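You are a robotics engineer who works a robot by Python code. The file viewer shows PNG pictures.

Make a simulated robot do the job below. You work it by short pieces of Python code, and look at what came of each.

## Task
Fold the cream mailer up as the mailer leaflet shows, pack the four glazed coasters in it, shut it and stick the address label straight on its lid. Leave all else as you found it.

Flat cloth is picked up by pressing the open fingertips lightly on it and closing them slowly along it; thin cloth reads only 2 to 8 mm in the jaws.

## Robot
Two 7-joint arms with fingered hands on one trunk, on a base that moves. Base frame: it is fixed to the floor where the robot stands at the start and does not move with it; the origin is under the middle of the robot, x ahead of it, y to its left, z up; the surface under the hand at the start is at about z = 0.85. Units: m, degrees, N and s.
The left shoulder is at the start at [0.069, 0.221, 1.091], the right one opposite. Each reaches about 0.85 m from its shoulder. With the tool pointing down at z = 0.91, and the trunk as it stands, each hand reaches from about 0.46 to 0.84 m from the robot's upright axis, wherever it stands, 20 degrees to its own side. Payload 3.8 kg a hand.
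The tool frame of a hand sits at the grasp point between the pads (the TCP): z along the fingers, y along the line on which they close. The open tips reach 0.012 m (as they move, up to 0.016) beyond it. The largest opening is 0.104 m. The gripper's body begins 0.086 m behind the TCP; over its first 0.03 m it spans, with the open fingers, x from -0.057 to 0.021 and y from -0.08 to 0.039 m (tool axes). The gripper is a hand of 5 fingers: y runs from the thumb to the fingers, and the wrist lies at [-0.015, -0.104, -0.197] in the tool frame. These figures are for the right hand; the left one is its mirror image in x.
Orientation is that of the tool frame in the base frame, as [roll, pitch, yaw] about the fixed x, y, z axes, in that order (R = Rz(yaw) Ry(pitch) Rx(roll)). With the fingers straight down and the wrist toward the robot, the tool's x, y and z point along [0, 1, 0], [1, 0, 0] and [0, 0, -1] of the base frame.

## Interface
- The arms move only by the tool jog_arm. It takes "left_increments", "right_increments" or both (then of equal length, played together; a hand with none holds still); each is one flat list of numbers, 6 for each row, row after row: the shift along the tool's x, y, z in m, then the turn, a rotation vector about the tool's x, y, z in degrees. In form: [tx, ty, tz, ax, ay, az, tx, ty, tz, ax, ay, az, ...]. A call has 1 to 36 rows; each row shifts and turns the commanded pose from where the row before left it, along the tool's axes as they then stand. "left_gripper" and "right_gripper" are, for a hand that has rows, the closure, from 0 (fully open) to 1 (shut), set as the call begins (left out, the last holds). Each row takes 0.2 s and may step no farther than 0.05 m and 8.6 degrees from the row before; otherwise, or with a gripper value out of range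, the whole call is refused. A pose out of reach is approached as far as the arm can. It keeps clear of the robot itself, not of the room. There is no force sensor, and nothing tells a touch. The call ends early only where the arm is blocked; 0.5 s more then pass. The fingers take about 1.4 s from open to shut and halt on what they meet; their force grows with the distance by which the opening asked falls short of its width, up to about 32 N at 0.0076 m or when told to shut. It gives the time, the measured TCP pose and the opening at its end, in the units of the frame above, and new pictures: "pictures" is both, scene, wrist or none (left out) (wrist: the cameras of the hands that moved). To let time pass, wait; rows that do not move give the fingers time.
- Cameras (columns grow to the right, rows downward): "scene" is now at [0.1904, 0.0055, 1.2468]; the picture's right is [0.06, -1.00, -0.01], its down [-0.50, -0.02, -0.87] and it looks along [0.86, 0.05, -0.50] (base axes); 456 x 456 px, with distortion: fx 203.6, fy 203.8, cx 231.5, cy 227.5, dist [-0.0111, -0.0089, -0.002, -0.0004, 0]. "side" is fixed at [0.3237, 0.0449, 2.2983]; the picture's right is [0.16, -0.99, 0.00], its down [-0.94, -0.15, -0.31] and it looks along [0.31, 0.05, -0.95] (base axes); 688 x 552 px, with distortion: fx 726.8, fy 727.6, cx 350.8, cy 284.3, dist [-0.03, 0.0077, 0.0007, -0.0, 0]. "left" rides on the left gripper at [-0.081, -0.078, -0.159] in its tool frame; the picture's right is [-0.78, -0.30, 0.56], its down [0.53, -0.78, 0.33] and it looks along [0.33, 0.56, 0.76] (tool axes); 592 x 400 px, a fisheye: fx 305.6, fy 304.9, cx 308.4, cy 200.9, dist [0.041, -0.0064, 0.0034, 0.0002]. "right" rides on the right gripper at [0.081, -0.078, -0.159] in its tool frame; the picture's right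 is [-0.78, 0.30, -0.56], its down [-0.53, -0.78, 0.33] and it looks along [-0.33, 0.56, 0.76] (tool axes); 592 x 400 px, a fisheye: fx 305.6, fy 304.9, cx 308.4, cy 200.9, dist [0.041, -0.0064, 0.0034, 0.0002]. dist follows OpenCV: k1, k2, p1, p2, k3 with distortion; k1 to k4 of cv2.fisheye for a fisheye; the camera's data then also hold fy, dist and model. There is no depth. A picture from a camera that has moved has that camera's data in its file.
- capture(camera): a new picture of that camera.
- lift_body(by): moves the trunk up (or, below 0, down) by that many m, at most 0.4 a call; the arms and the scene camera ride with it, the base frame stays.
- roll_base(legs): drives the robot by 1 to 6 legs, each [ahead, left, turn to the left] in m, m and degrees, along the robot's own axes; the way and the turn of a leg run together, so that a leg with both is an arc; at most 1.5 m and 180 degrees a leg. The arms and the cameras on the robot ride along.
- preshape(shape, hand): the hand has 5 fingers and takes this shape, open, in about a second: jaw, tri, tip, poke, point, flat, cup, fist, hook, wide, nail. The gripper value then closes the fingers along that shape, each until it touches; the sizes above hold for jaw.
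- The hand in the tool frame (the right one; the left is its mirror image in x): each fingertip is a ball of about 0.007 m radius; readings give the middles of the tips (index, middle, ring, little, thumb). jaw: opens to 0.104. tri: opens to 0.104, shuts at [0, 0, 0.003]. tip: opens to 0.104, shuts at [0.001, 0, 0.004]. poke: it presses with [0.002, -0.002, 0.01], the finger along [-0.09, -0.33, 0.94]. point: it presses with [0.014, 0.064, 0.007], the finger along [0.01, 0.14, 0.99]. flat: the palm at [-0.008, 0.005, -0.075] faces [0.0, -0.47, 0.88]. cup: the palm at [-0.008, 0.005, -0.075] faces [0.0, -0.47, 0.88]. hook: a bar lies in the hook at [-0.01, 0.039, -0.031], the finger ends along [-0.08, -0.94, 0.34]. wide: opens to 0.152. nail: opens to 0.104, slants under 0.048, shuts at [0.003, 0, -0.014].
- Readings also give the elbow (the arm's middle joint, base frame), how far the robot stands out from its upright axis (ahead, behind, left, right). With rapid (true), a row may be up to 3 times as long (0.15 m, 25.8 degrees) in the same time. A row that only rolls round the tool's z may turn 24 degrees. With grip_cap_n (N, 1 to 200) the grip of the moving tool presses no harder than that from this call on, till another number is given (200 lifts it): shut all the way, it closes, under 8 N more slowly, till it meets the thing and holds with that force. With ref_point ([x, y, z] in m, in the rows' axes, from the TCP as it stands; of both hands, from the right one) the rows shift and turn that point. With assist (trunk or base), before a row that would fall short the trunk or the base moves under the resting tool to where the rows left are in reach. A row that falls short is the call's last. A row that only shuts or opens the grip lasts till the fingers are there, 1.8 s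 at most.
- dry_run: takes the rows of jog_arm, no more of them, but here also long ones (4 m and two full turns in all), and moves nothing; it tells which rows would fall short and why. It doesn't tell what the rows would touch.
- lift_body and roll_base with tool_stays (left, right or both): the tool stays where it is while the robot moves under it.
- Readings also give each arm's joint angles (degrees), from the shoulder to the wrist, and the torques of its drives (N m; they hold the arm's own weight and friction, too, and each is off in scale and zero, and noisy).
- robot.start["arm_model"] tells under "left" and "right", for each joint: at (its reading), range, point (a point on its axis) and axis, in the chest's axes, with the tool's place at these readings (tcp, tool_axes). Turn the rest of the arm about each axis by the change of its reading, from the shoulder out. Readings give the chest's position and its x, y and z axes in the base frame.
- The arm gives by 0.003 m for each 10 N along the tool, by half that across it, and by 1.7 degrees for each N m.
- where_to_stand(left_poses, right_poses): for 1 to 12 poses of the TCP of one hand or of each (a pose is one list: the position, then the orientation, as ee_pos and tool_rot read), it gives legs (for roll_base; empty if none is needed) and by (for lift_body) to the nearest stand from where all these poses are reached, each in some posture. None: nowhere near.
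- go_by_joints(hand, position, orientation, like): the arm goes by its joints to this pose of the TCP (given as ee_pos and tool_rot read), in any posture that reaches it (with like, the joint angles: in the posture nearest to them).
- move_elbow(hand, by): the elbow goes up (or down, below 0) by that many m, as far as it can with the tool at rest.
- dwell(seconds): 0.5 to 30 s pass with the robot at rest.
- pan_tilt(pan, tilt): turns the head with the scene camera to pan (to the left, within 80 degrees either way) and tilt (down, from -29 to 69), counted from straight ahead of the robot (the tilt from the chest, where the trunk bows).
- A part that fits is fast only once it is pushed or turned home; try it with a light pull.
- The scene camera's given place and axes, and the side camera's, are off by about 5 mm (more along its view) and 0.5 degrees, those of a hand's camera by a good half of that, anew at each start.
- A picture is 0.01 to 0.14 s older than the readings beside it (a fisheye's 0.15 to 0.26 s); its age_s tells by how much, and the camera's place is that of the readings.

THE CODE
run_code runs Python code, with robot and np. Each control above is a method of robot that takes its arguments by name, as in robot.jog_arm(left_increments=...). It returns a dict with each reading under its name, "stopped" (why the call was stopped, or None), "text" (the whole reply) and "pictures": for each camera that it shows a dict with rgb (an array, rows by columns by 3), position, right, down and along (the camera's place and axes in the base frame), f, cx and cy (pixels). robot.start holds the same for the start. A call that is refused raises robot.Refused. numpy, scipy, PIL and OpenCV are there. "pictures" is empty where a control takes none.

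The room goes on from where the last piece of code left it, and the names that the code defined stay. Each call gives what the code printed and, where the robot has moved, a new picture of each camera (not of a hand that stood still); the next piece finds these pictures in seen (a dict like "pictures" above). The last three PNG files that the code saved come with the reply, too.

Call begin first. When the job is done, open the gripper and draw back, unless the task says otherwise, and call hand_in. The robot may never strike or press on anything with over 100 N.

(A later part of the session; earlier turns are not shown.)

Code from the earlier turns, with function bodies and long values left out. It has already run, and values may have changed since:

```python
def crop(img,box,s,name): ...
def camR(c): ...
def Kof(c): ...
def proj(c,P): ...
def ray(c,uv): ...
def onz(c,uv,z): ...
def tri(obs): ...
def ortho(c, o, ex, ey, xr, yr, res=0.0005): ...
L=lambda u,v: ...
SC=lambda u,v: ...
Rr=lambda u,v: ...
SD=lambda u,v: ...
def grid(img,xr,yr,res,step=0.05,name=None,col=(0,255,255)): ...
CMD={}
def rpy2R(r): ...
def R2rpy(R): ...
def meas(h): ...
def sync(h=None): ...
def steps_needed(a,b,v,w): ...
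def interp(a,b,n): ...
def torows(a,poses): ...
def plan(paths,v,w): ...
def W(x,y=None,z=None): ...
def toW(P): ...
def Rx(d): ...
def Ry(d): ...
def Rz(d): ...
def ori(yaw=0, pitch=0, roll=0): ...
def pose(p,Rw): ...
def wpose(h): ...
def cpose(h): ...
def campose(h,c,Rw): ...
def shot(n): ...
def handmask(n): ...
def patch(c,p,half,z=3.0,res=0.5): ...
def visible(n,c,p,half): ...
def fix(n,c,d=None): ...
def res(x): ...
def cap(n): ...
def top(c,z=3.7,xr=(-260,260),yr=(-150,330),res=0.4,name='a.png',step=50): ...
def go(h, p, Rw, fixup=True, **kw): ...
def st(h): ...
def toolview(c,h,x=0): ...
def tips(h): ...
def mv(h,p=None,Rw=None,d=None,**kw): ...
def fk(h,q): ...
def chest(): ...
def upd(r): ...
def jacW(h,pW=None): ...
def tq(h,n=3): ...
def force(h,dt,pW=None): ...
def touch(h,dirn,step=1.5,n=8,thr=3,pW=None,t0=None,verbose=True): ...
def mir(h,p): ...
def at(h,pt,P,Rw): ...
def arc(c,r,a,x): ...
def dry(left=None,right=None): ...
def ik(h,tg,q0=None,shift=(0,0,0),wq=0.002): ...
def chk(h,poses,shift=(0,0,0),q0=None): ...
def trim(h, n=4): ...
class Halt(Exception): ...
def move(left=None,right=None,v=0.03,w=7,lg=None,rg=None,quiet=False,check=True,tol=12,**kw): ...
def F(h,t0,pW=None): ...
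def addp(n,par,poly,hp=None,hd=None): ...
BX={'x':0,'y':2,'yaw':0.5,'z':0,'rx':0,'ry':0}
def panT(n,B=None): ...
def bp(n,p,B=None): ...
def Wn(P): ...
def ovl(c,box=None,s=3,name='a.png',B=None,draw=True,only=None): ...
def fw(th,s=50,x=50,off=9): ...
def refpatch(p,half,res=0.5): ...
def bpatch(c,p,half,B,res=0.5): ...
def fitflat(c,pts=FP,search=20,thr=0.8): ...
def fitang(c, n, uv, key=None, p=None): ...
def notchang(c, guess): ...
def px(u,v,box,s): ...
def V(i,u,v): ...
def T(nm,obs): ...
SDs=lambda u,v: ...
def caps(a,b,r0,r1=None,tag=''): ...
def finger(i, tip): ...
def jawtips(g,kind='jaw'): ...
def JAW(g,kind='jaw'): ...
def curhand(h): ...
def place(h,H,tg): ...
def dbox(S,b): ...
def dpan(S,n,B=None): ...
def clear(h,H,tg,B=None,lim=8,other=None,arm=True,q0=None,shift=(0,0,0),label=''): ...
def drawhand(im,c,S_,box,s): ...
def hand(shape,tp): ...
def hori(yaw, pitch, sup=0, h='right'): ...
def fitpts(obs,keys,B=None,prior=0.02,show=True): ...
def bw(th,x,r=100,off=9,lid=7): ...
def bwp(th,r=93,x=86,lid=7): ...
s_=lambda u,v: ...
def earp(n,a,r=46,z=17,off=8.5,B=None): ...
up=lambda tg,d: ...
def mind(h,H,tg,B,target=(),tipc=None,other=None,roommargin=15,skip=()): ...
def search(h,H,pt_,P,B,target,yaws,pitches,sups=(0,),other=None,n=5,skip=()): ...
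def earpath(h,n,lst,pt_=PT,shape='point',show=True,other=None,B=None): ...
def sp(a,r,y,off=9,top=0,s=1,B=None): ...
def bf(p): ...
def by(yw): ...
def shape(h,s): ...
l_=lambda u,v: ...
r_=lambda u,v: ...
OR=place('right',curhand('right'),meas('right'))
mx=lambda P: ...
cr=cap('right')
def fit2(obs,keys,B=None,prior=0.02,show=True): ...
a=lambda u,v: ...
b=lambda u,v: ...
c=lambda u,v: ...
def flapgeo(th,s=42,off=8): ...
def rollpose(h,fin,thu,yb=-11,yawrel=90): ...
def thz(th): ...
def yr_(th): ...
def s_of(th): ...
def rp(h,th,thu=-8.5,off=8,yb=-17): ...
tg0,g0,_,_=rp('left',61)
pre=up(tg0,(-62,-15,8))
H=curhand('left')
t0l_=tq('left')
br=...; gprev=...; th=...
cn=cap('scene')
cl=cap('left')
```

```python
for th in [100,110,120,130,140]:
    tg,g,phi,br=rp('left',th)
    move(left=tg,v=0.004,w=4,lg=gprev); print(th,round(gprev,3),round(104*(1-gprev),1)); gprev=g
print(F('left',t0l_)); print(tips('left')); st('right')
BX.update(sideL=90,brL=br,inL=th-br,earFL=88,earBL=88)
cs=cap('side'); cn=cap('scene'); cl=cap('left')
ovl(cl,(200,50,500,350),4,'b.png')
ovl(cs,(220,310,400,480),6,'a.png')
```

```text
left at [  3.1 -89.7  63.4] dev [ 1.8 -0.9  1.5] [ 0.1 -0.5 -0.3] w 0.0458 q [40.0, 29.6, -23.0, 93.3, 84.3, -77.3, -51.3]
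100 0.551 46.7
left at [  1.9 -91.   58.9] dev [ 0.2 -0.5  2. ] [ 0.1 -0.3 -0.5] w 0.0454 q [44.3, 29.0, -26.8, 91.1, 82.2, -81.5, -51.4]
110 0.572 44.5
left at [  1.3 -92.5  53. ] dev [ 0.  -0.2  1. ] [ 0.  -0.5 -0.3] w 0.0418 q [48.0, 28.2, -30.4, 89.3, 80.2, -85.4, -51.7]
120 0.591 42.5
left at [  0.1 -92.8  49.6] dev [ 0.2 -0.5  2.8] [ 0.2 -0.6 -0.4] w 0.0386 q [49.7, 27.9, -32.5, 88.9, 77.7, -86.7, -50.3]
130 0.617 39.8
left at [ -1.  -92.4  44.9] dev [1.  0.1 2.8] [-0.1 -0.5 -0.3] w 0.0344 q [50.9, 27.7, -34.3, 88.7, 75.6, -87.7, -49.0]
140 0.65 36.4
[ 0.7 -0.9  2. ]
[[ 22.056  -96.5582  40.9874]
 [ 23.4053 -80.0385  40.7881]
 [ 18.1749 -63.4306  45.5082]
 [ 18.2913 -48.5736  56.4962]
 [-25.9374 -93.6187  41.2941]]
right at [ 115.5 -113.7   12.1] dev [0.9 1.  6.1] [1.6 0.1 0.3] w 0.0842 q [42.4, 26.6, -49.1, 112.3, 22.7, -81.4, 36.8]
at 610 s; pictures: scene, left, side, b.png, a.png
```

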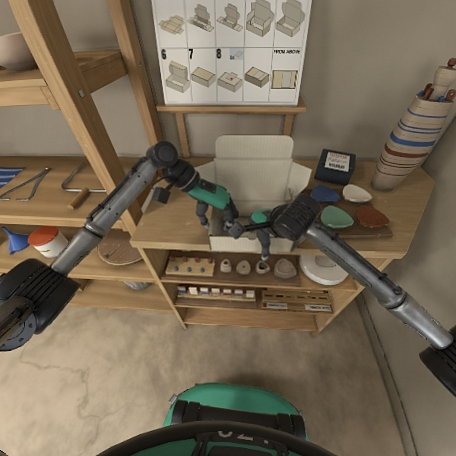

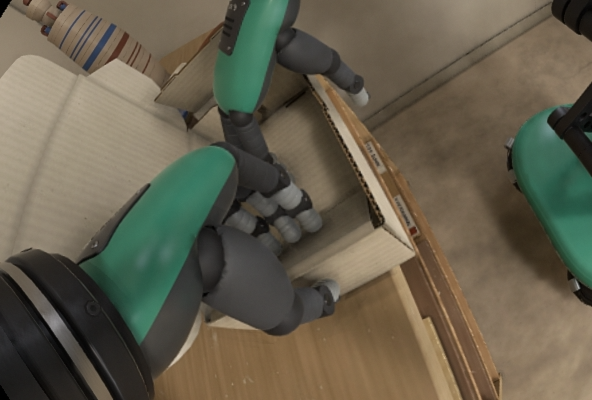

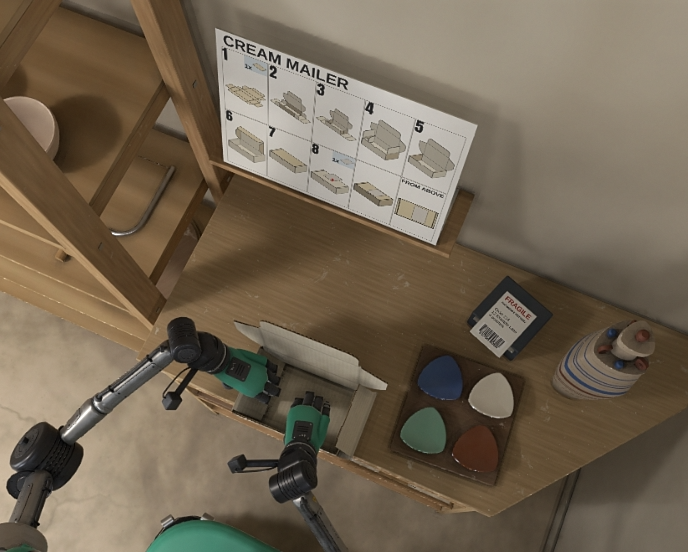

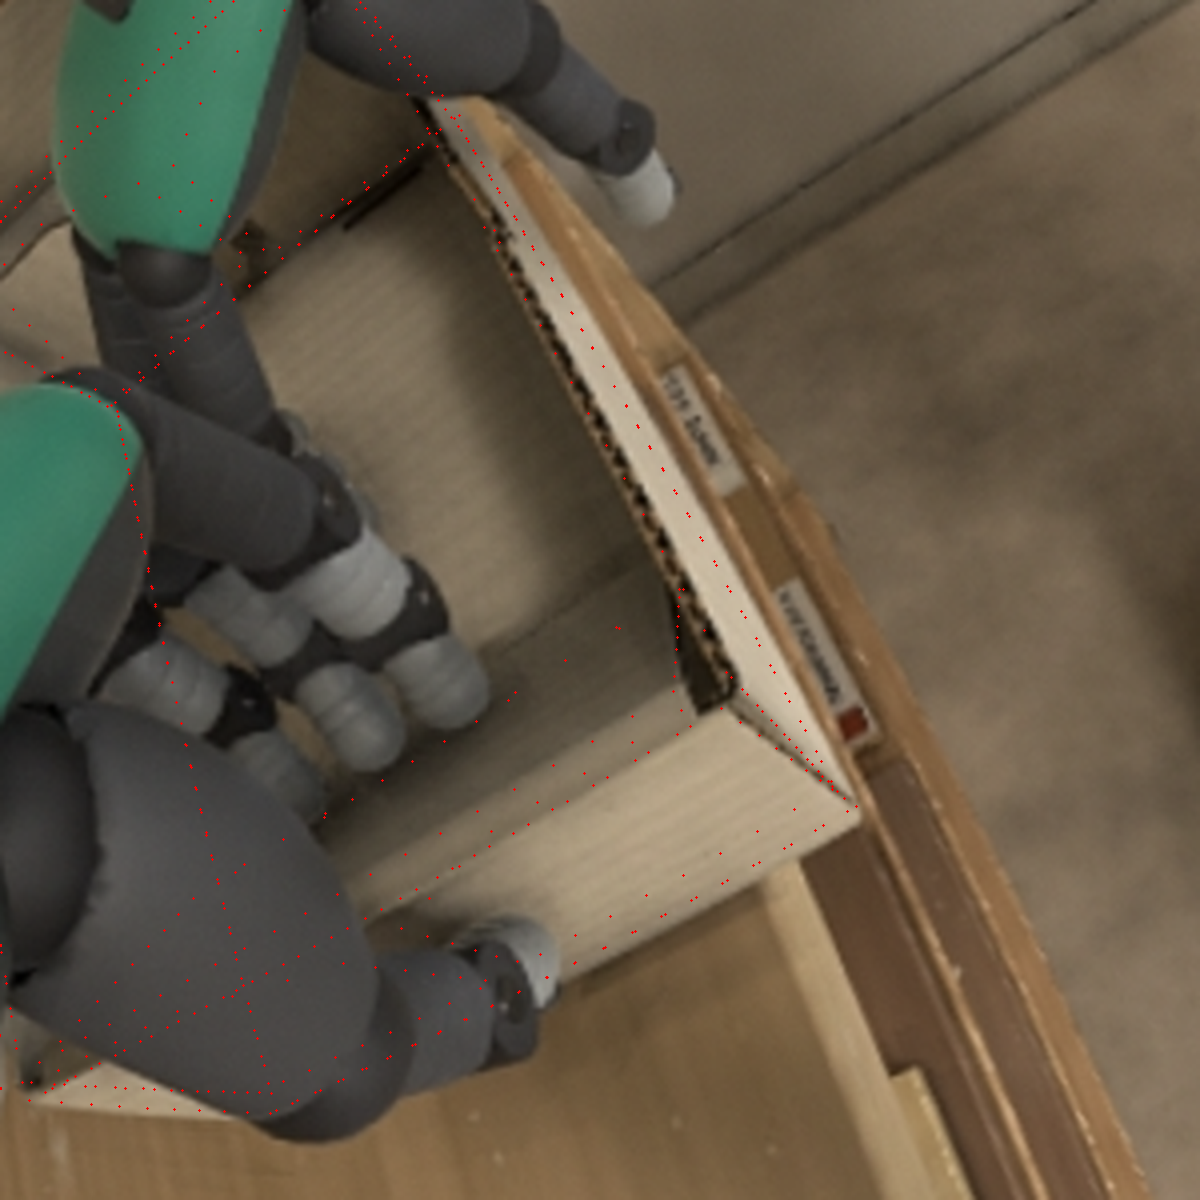

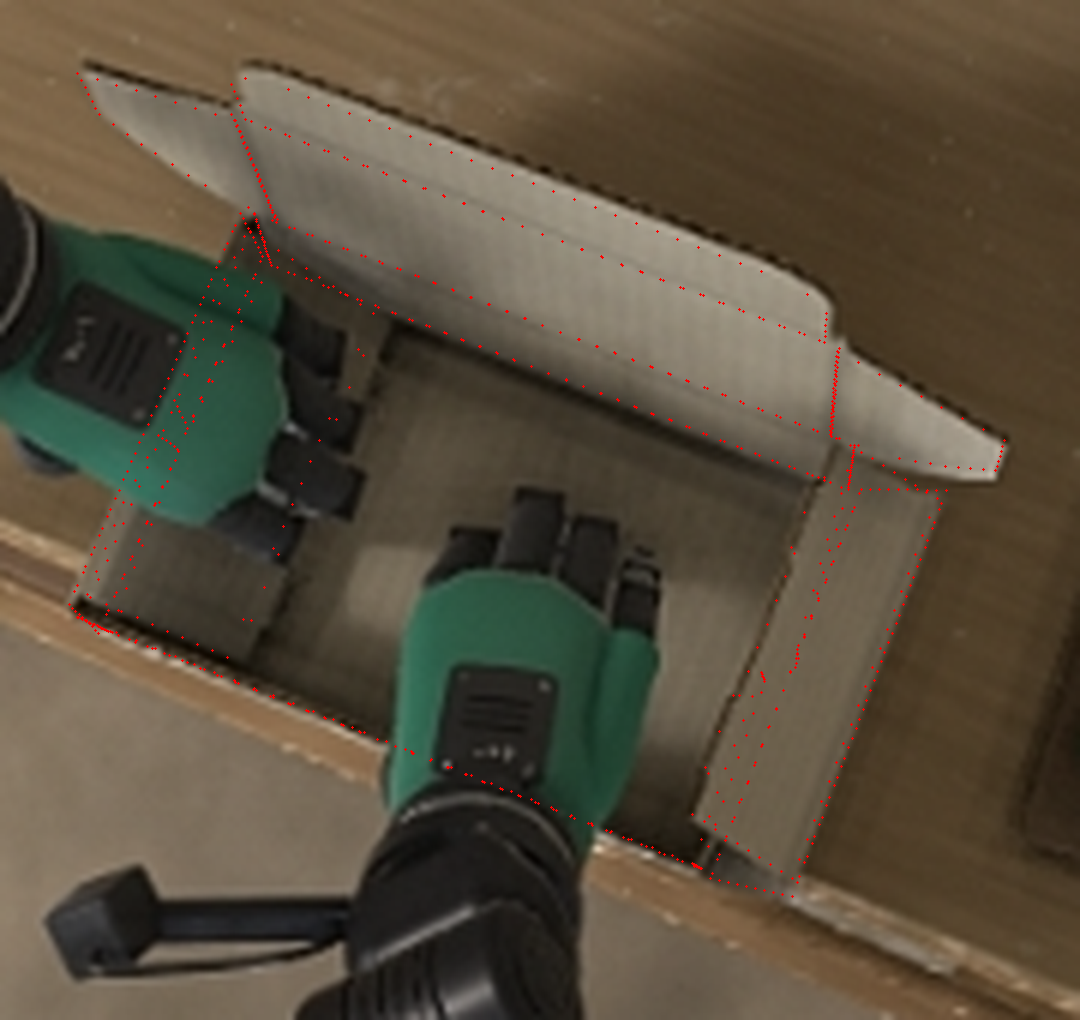

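```python
for th in [147,154,160,165,170]:
    tg,g,phi,br=rp('left',th)
    move(left=tg,v=0.004,w=4,lg=gprev); print(th,round(gprev,3),round(104*(1-gprev),1)); gprev=g
move(left=tg,lg=gprev); robot.dwell(0.5)
print(F('left',t0l_)); print(tips('left')); st('right')
BX.update(sideL=90,brL=br,inL=th-br,earFL=88,earBL=88)
cs=cap('side'); cn=cap('scene'); cl=cap('left'); cr=cap('right')
ovl(cl,(200,100,500,400),4,'b.png')
ovl(cs,(220,310,400,480),6,'a.png')
ovl(cr,None,2,'c.png',draw=False)
```

```text
left at [ -3.2 -93.5  41.4] dev [ 0.4 -0.9  2.4] [ 0.  -0.5 -0.4] w 0.031 q [51.5, 27.7, -35.4, 88.6, 74.4, -88.4, -48.3]
147 0.691 32.1
left at [ -6.5 -93.1  38.4] dev [-1.1 -0.4  2.1] [ 0.  -0.1 -0.2] w 0.0285 q [52.1, 27.7, -36.5, 88.4, 73.1, -89.2, -47.8]
154 0.725 28.6
left at [ -7.9 -92.8  37.1] dev [-0.6  0.1  3. ] [ 0.1 -0.3 -0.3] w 0.024 q [52.5, 27.7, -37.1, 88.3, 72.4, -89.6, -47.6]
160 0.763 24.7
left at [ -7.  -93.2  34.6] dev [ 1.7 -0.2  2.1] [ 0.2 -0.5 -0.4] w 0.0232 q [52.9, 27.5, -37.6, 88.2, 71.8, -89.9, -47.4]
165 0.798 21.0
left at [ -7.2 -93.2  34.5] dev [ 3.2 -0.1  3.4] [ 0.2 -0.9 -0.6] w 0.0225 q [53.1, 27.4, -37.8, 88.1, 71.8, -90.1, -47.4]
170 0.829 17.8
left at [ -7.2 -93.3  34.5] dev [ 3.2 -0.2  3.4] [ 0.4 -0.9 -0.6] w 0.0224 q [53.1, 27.5, -37.8, 88.2, 71.7, -90.1, -47.4]
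Traceback (most recent call last):
  File "code105", line 4, in <module>
    move(left=tg,lg=gprev); robot.dwell(0.5)
                            ~~~~~~~~~~~^^^^^
TypeError: Robot.__getattr__.<locals>.call() takes 0 positional arguments but 1 was given
at 614 s; pictures: scene, left, side
```

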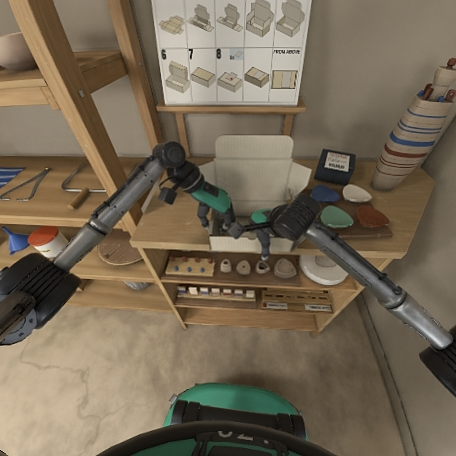

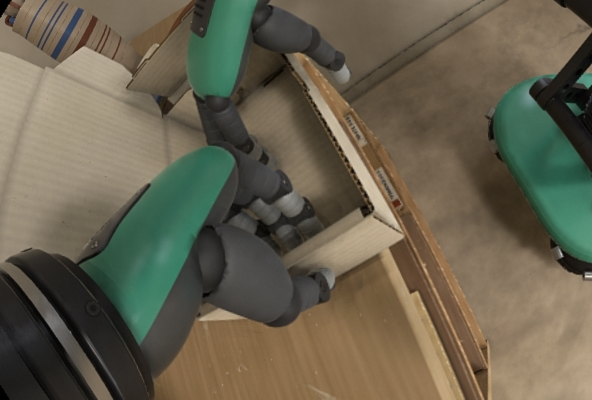

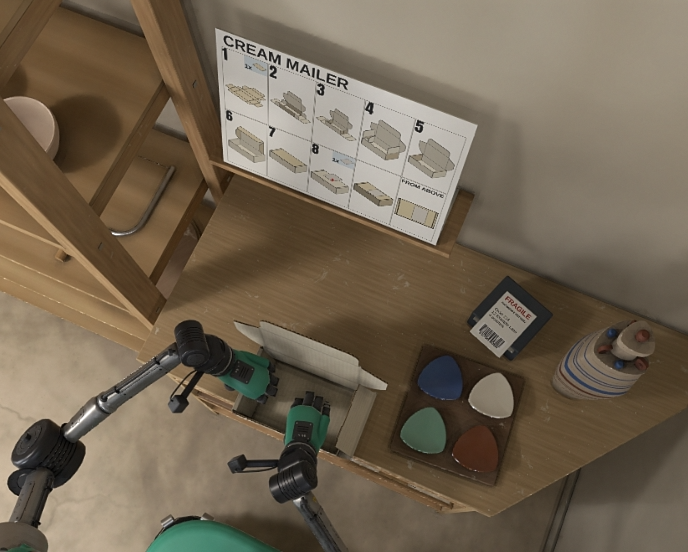

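```python
print(F('left',t0l_)); print(tips('left')); st('right')
BX.update(sideL=90,brL=90,inL=70,earFL=88,earBL=88)
cs=cap('side'); cn=cap('scene'); cl=cap('left'); cr=cap('right')
ovl(cl,(200,100,500,400),4,'b.png')
ovl(cs,(220,330,320,440),10,'a.png')
ovl(cr,(0,0,592,400),2,'c.png',draw=False)
```

```text
[ 3.  -1.9  5. ]
[[  8.7879 -98.159   30.4377]
 [  8.0006 -82.0755  30.1036]
 [  7.7481 -64.5742  32.8295]
 [  6.1341 -49.0037  44.6454]
 [-23.2639 -94.4532  34.2537]]
right at [ 114.4 -114.6   12.9] dev [-0.3  0.2  6.9] [1.6 0.1 0.3] w 0.084 q [42.4, 26.6, -49.1, 112.2, 22.8, -81.3, 36.8]
at 614 s; pictures: b.png, a.png, c.png
```

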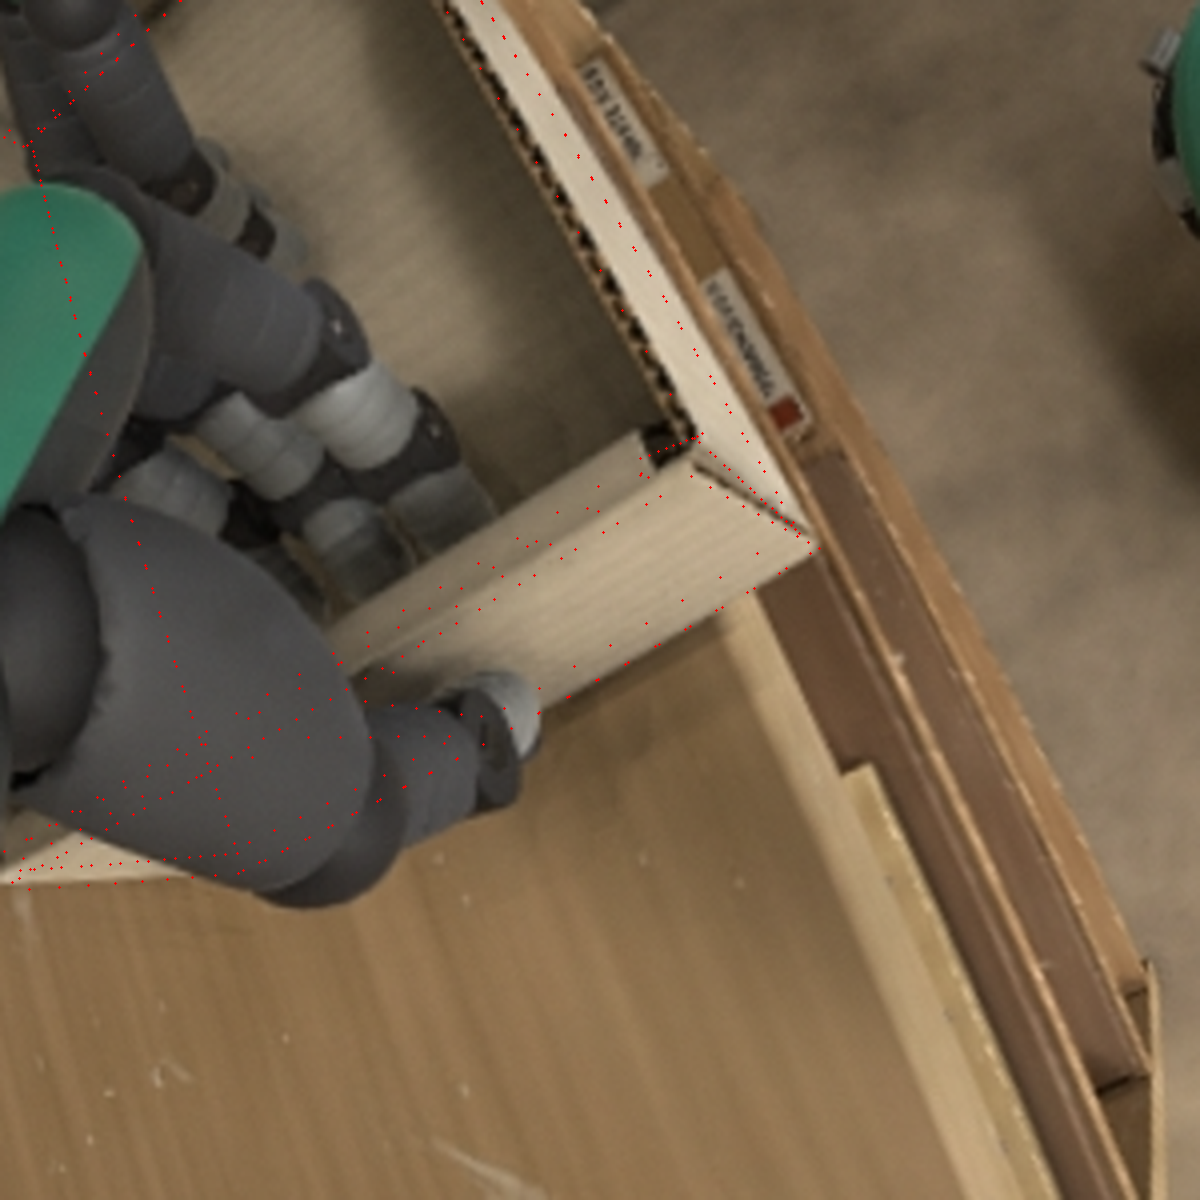

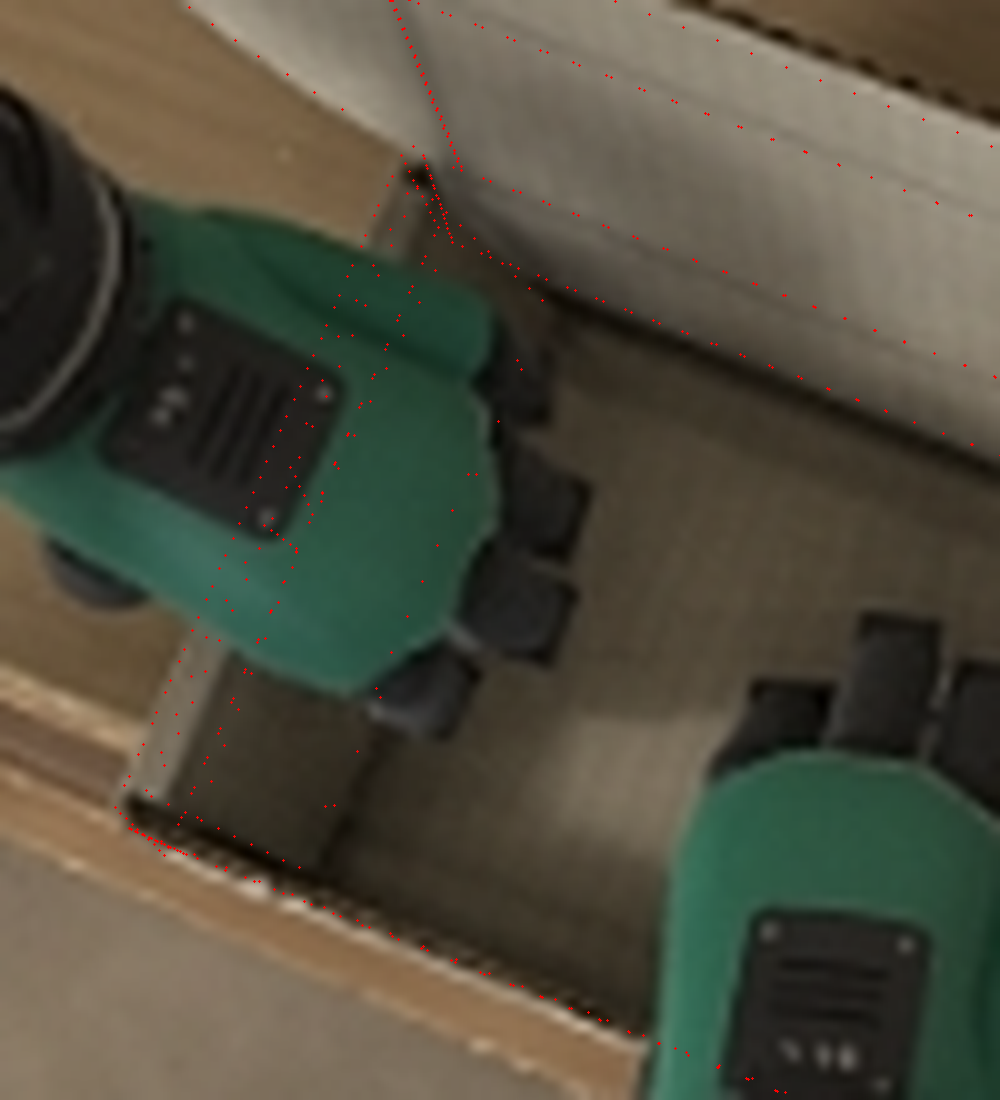

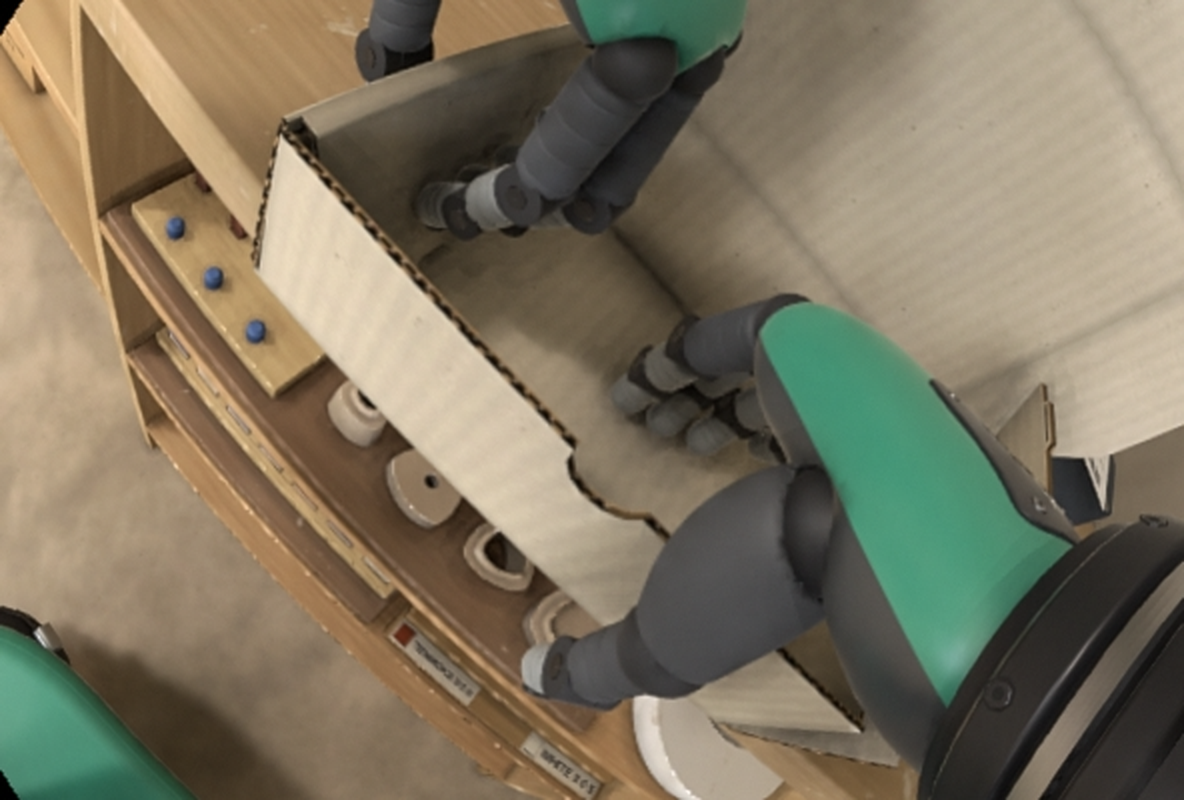

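```python
ovl(cr,(130,40,330,180),6,'a.png',draw=False)
tg=up(rp('left',170)[0],(0,0,2))
move(left=tg,v=0.003,lg=0.86,grip_cap_n=22); upd(robot.dwell(seconds=0.6)); st('left')
print(F('left',t0l_)); print(tips('left'))
cr=cap('right'); cl=cap('left')
ovl(cr,(130,40,330,180),6,'b.png',draw=False)
```

```text
left at [ -8.6 -93.4  36.9] dev [ 1.8 -0.3  3.8] [ 0.4 -0.9 -0.5] w 0.0196 q [53.0, 27.5, -37.7, 88.3, 71.7, -90.1, -47.4]
left at [ -9.2 -93.2  36.8] dev [ 1.2 -0.2  3.7] [ 0.4 -0.9 -0.4] w 0.0184 q [53.0, 27.6, -37.7, 88.2, 71.7, -90.1, -47.4]
[ 1.6 -0.9  4.5]
[[  5.6761 -99.3077  32.6558]
 [  5.3246 -81.1933  32.4694]
 [  3.8904 -65.5648  34.9114]
 [  3.988  -48.8893  46.9454]
 [-24.6908 -93.5052  36.6957]]
at 615 s; pictures: scene, left, side, a.png, b.png
```

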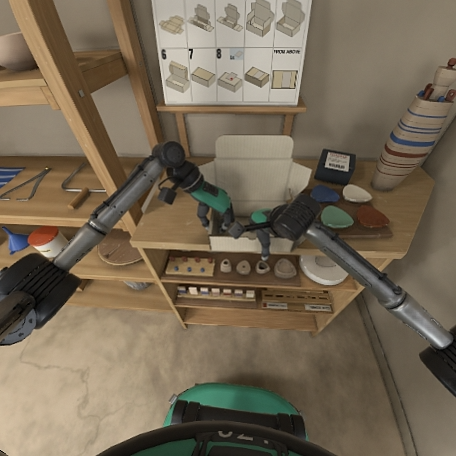

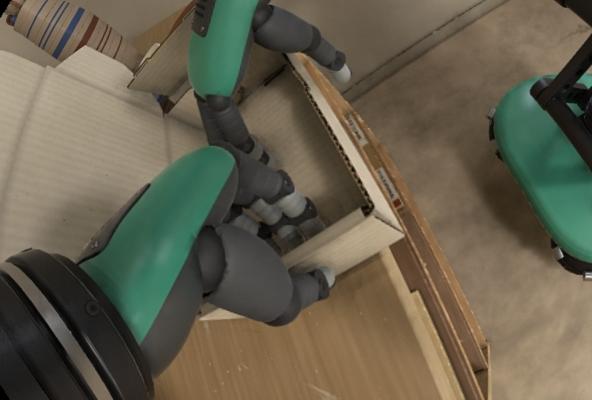

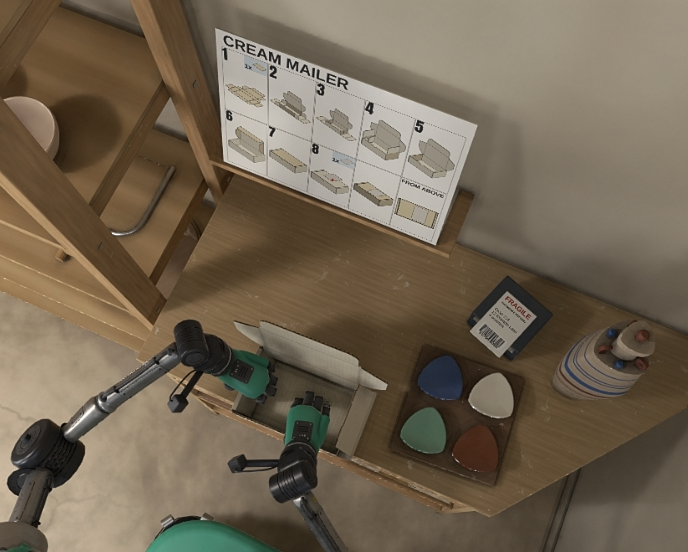

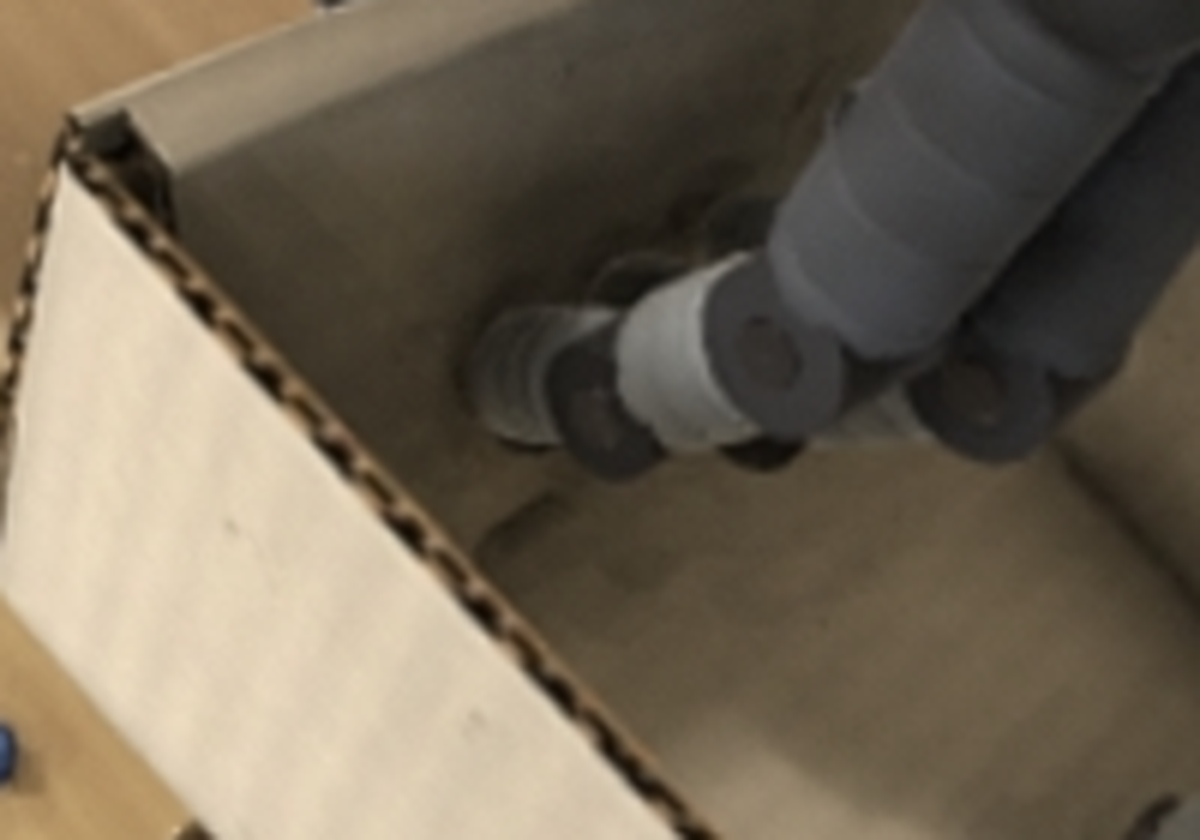

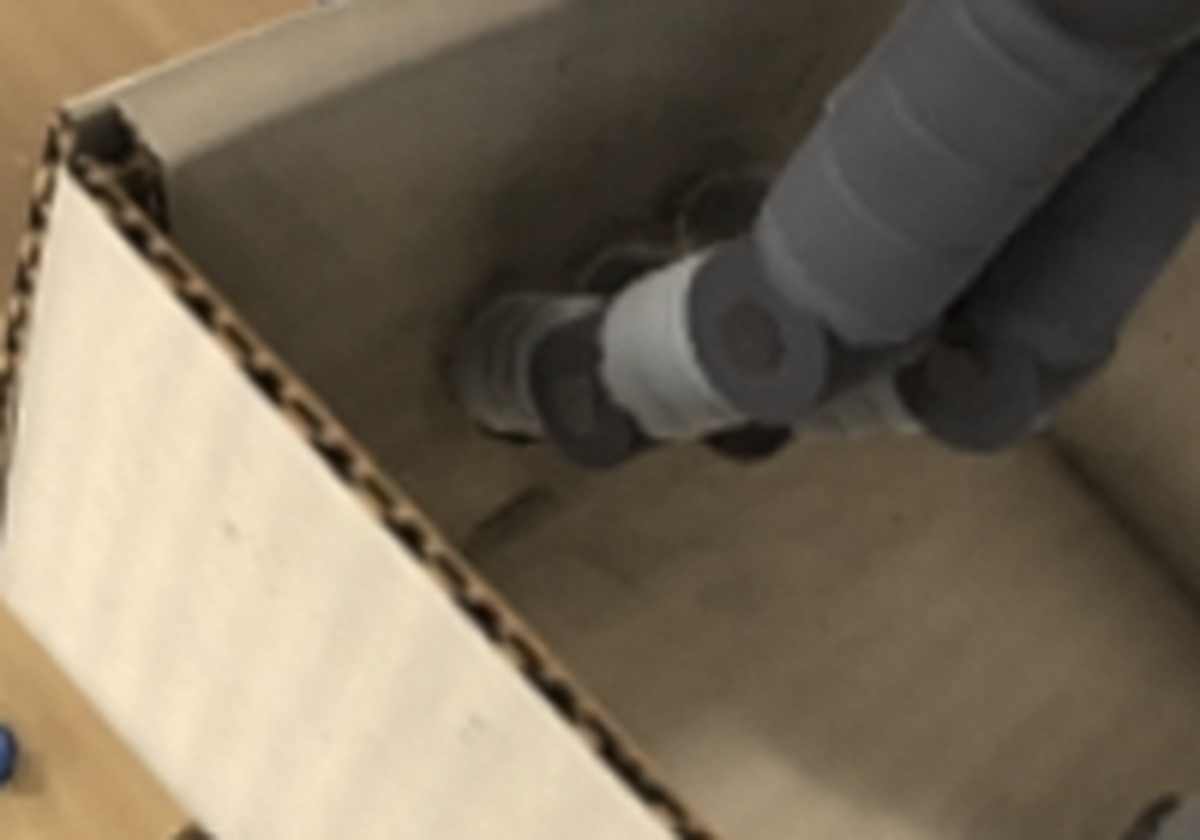

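```python
for g_,dz,dx in [(0.88,2,0),(0.91,1,-0.5)]:
    move(left=up(CMD['left'],(dx,0,dz)),v=0.003,lg=g_,grip_cap_n=30); upd(robot.dwell(seconds=0.6)); st('left')
    print(F('left',t0l_)); print(np.round(tips('left'),1))
cr=cap('right'); cl=cap('left')
ovl(cr,(130,40,330,180),6,'b.png',draw=False)
```

```text
left at [ -9.6 -92.9  36.1] dev [0.8 0.1 1. ] [ 0.3 -0.8 -0.4] w 0.0184 q [53.0, 27.6, -37.7, 88.4, 71.7, -90.2, -47.2]
left at [ -9.7 -93.3  36.2] dev [ 0.7 -0.2  1.1] [ 0.3 -0.8 -0.6] w 0.0183 q [53.1, 27.6, -37.7, 88.3, 71.8, -90.3, -47.4]
[ 1.9 -1.2  0.6]
[[  5.2 -97.7  32.3]
 [  4.9 -81.3  31.8]
 [  3.5 -65.3  35.7]
 [  3.7 -49.   46.2]
 [-25.2 -93.5  36.1]]
left at [-13.1 -93.4  35.8] dev [-2.2 -0.3 -0.3] [ 0.  -0.6 -0.4] w 0.0156 q [53.1, 27.7, -37.7, 88.3, 71.8, -90.4, -47.3]
left at [-12.7 -93.3  35.7] dev [-1.8 -0.2 -0.4] [ 0.1 -0.5 -0.5] w 0.0111 q [53.1, 27.7, -37.8, 88.3, 71.7, -90.5, -47.3]
[-0.6 -0.9 -1.2]
[[ -2.2 -98.2  31.5]
 [ -2.4 -81.2  32.8]
 [ -3.1 -66.6  36.2]
 [ -4.5 -51.1  46.4]
 [-22.4 -94.   36.1]]
at 618 s; pictures: scene, left, side, b.png
```

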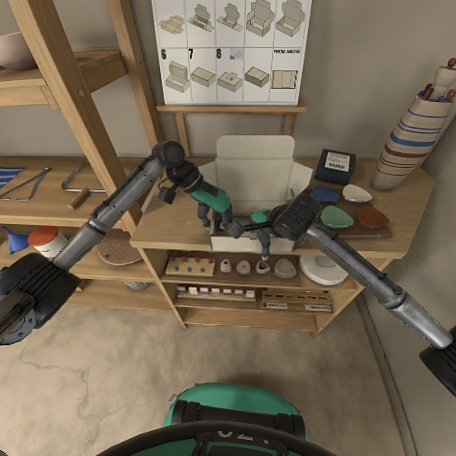

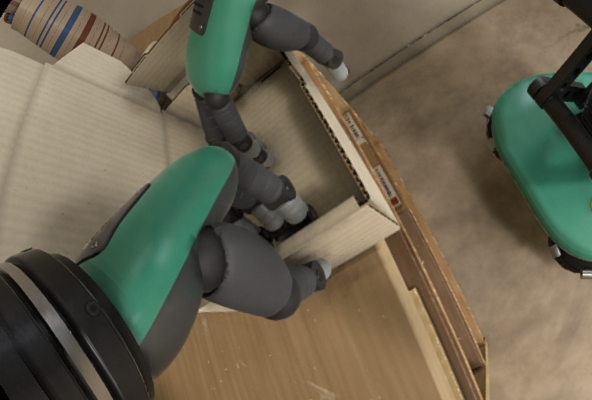

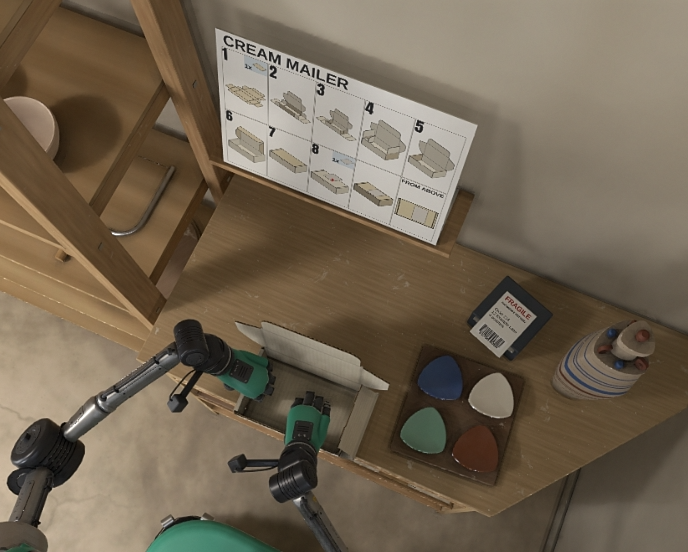

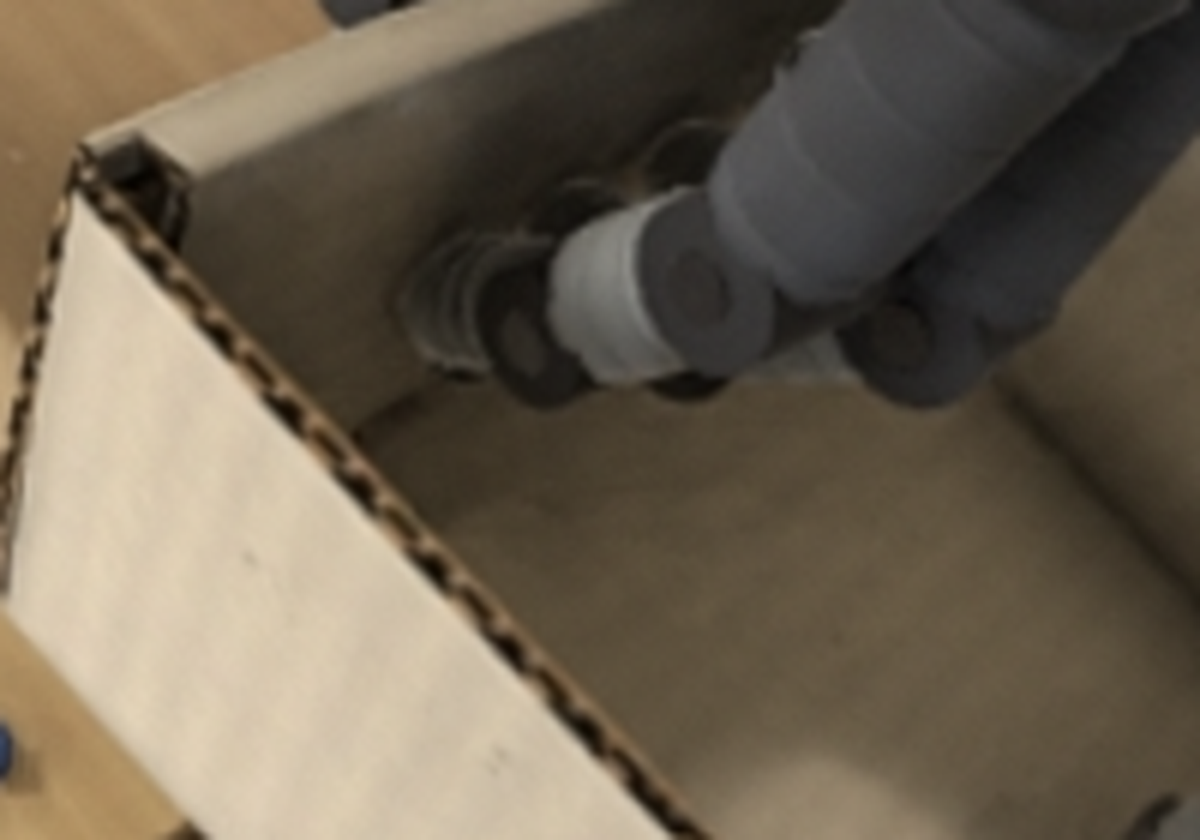

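```python
move(left=up(CMD['left'],(-1.5,0,-1)),v=0.003,lg=1.0,grip_cap_n=30); upd(robot.dwell(seconds=0.8)); st('left')
print(F('left',t0l_)); print(np.round(tips('left'),1))
cr=cap('right'); cl=cap('left'); cs=cap('side')
ovl(cr,(130,40,330,180),6,'b.png',draw=False)
ovl(cs,(220,330,320,440),10,'a.png',draw=False)
```

```text
left at [-11.6 -91.9  35.7] dev [0.8 1.2 0.6] [ 0.1 -0.6 -0.6] w 0.0083 q [53.2, 27.7, -37.7, 88.0, 71.9, -90.4, -47.6]
left at [-11.4 -91.6  35.8] dev [1.  1.5 0.7] [ 0.2 -0.7 -0.3] w 0.0075 q [53.1, 27.7, -37.7, 88.1, 71.8, -90.3, -47.4]
[ 2.8 -0.5 -2.2]
[[  -2.1 -102.3   31.8]
 [  -3.5  -79.8   32.7]
 [  -4.4  -63.3   35.4]
 [  -3.7  -48.3   46.6]
 [ -20.8  -93.2   34.6]]
at 620 s; pictures: scene, left, side, b.png, a.png
```

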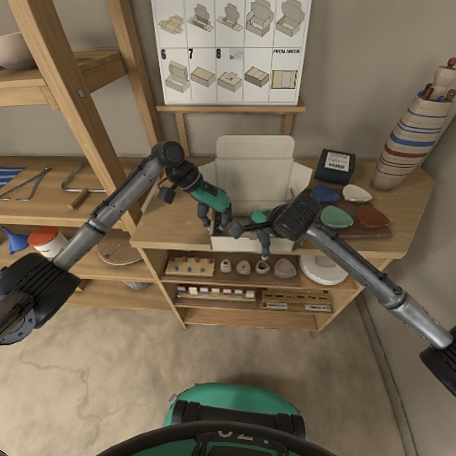

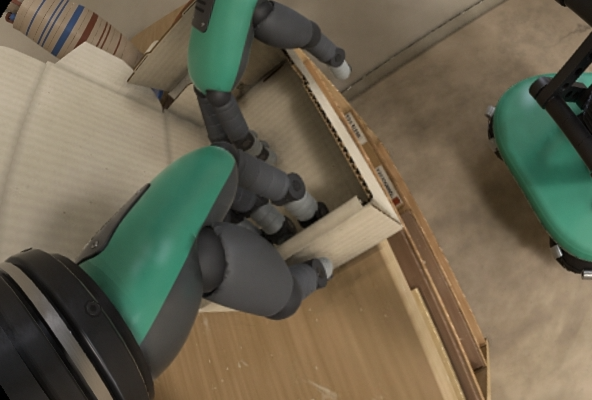

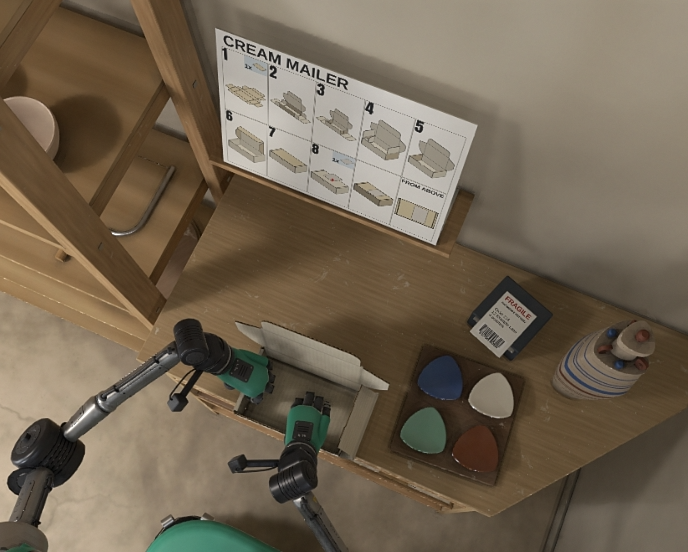

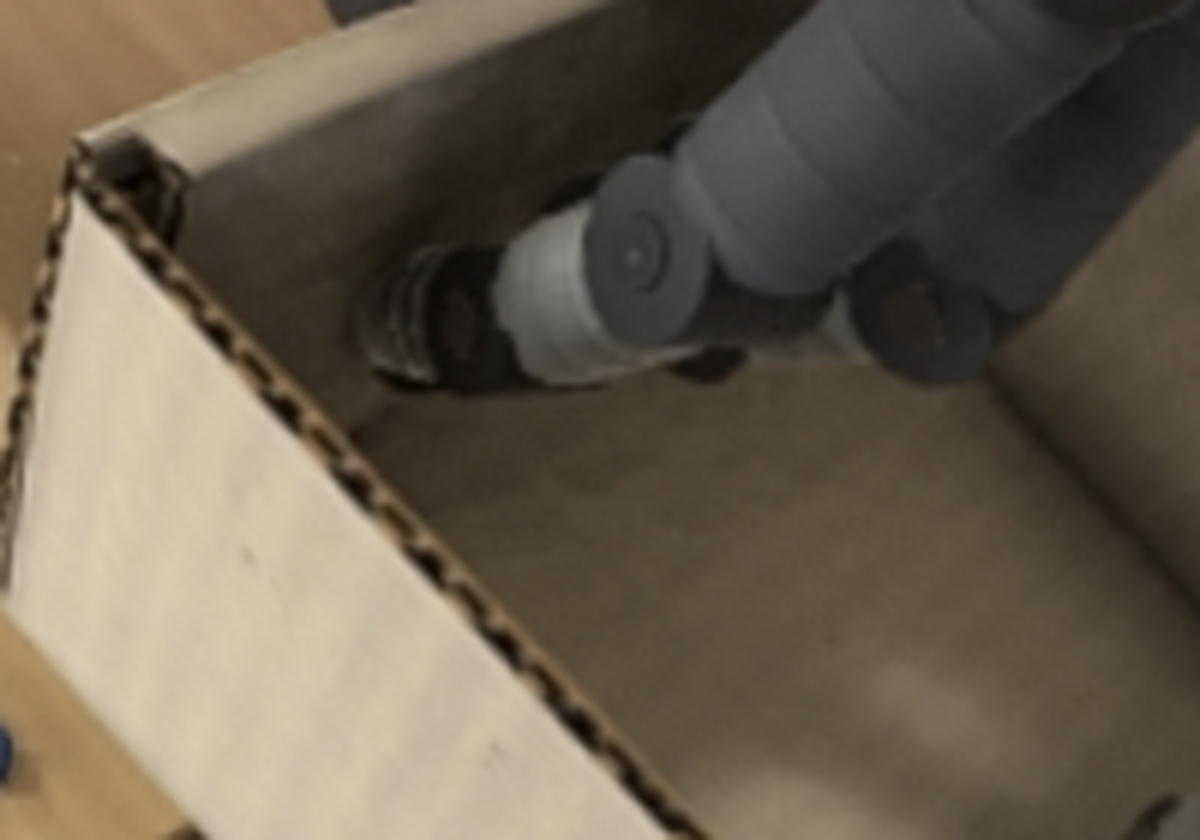

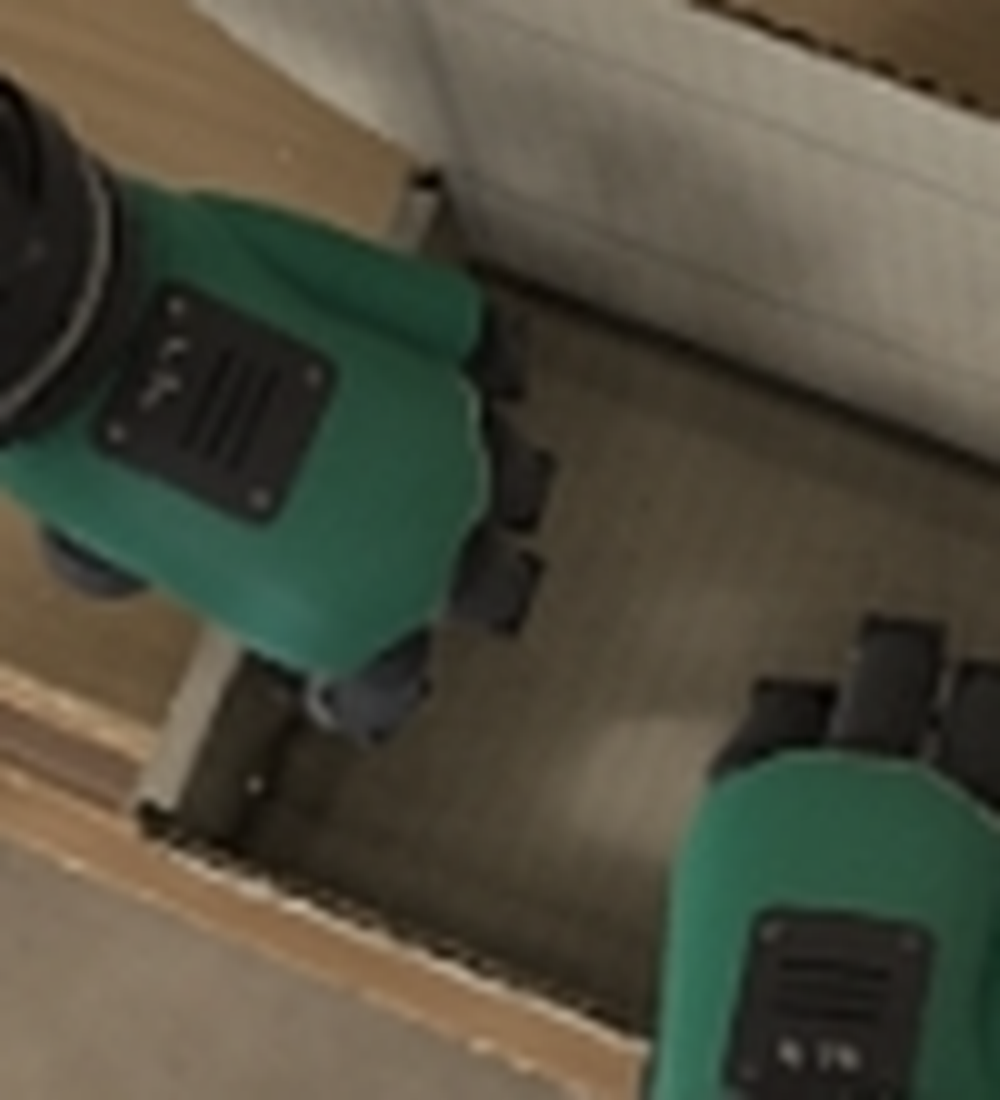

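```python
move(left=up(CMD['left'],(0,0,-4)),v=0.002); print(F('left',t0l_))
move(left=up(CMD['left'],(0,0,3)),v=0.002)
cr0=cap('right')
move(left=up(CMD['left'],(2,0,0)),v=0.002,lg=0.85,grip_cap_n=12); upd(robot.dwell(seconds=0.6)); st('left')
move(left=up(CMD['left'],(3,0,0)),v=0.002,lg=0.72); upd(robot.dwell(seconds=0.6)); st('left')
print(F('left',t0l_)); print(np.round(tips('left'),1))
cr=cap('right'); cl=cap('left'); cs=cap('side')
ovl(cr0,(130,40,330,180),6,'c.png',draw=False)
ovl(cr,(130,40,330,180),6,'b.png',draw=False)
ovl(cs,(220,330,320,440),10,'a.png',draw=False)
```

```text
left at [-11.5 -92.2  35.4] dev [0.9 0.8 4.3] [ 0.3 -0.7 -0.5] w 0.0081 q [53.0, 27.8, -37.6, 88.0, 71.9, -90.1, -47.8]
[ 3.1 -1.2  4.1]
left at [-11.6 -92.3  35.6] dev [0.8 0.8 1.5] [ 0.2 -0.8 -0.5] w 0.0081 q [53.1, 27.8, -37.6, 88.1, 71.9, -90.3, -47.6]
left at [ -9.5 -93.7  33.5] dev [ 0.9 -0.7 -0.6] [ 0.  -0.6 -0.4] w 0.0146 q [53.0, 27.6, -37.8, 88.1, 71.6, -90.3, -47.3]
left at [ -9.  -93.7  33.1] dev [ 1.5 -0.6 -1. ] [ 0.  -0.6 -0.4] w 0.017 q [53.0, 27.6, -37.9, 88.1, 71.6, -90.2, -47.3]
left at [ -6.6 -92.9  33.5] dev [ 0.8  0.1 -0.6] [ 0.  -0.6 -0.4] w 0.0274 q [53.2, 27.1, -38.1, 87.9, 71.3, -90.1, -47.1]
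left at [ -6.7 -92.9  33.5] dev [ 0.7  0.2 -0.6] [ 0.  -0.7 -0.4] w 0.0274 q [53.2, 27.1, -38.1, 87.9, 71.3, -90.1, -47.1]
[ 1.9 -1.2 -2.4]
[[ 13.7 -97.7  27.8]
 [ 12.7 -79.6  26.9]
 [ 13.5 -65.5  31.6]
 [ 15.8 -47.4  42.4]
 [-29.6 -94.7  32.6]]
at 624 s; pictures: scene, left, side, c.png, b.png, a.png
```

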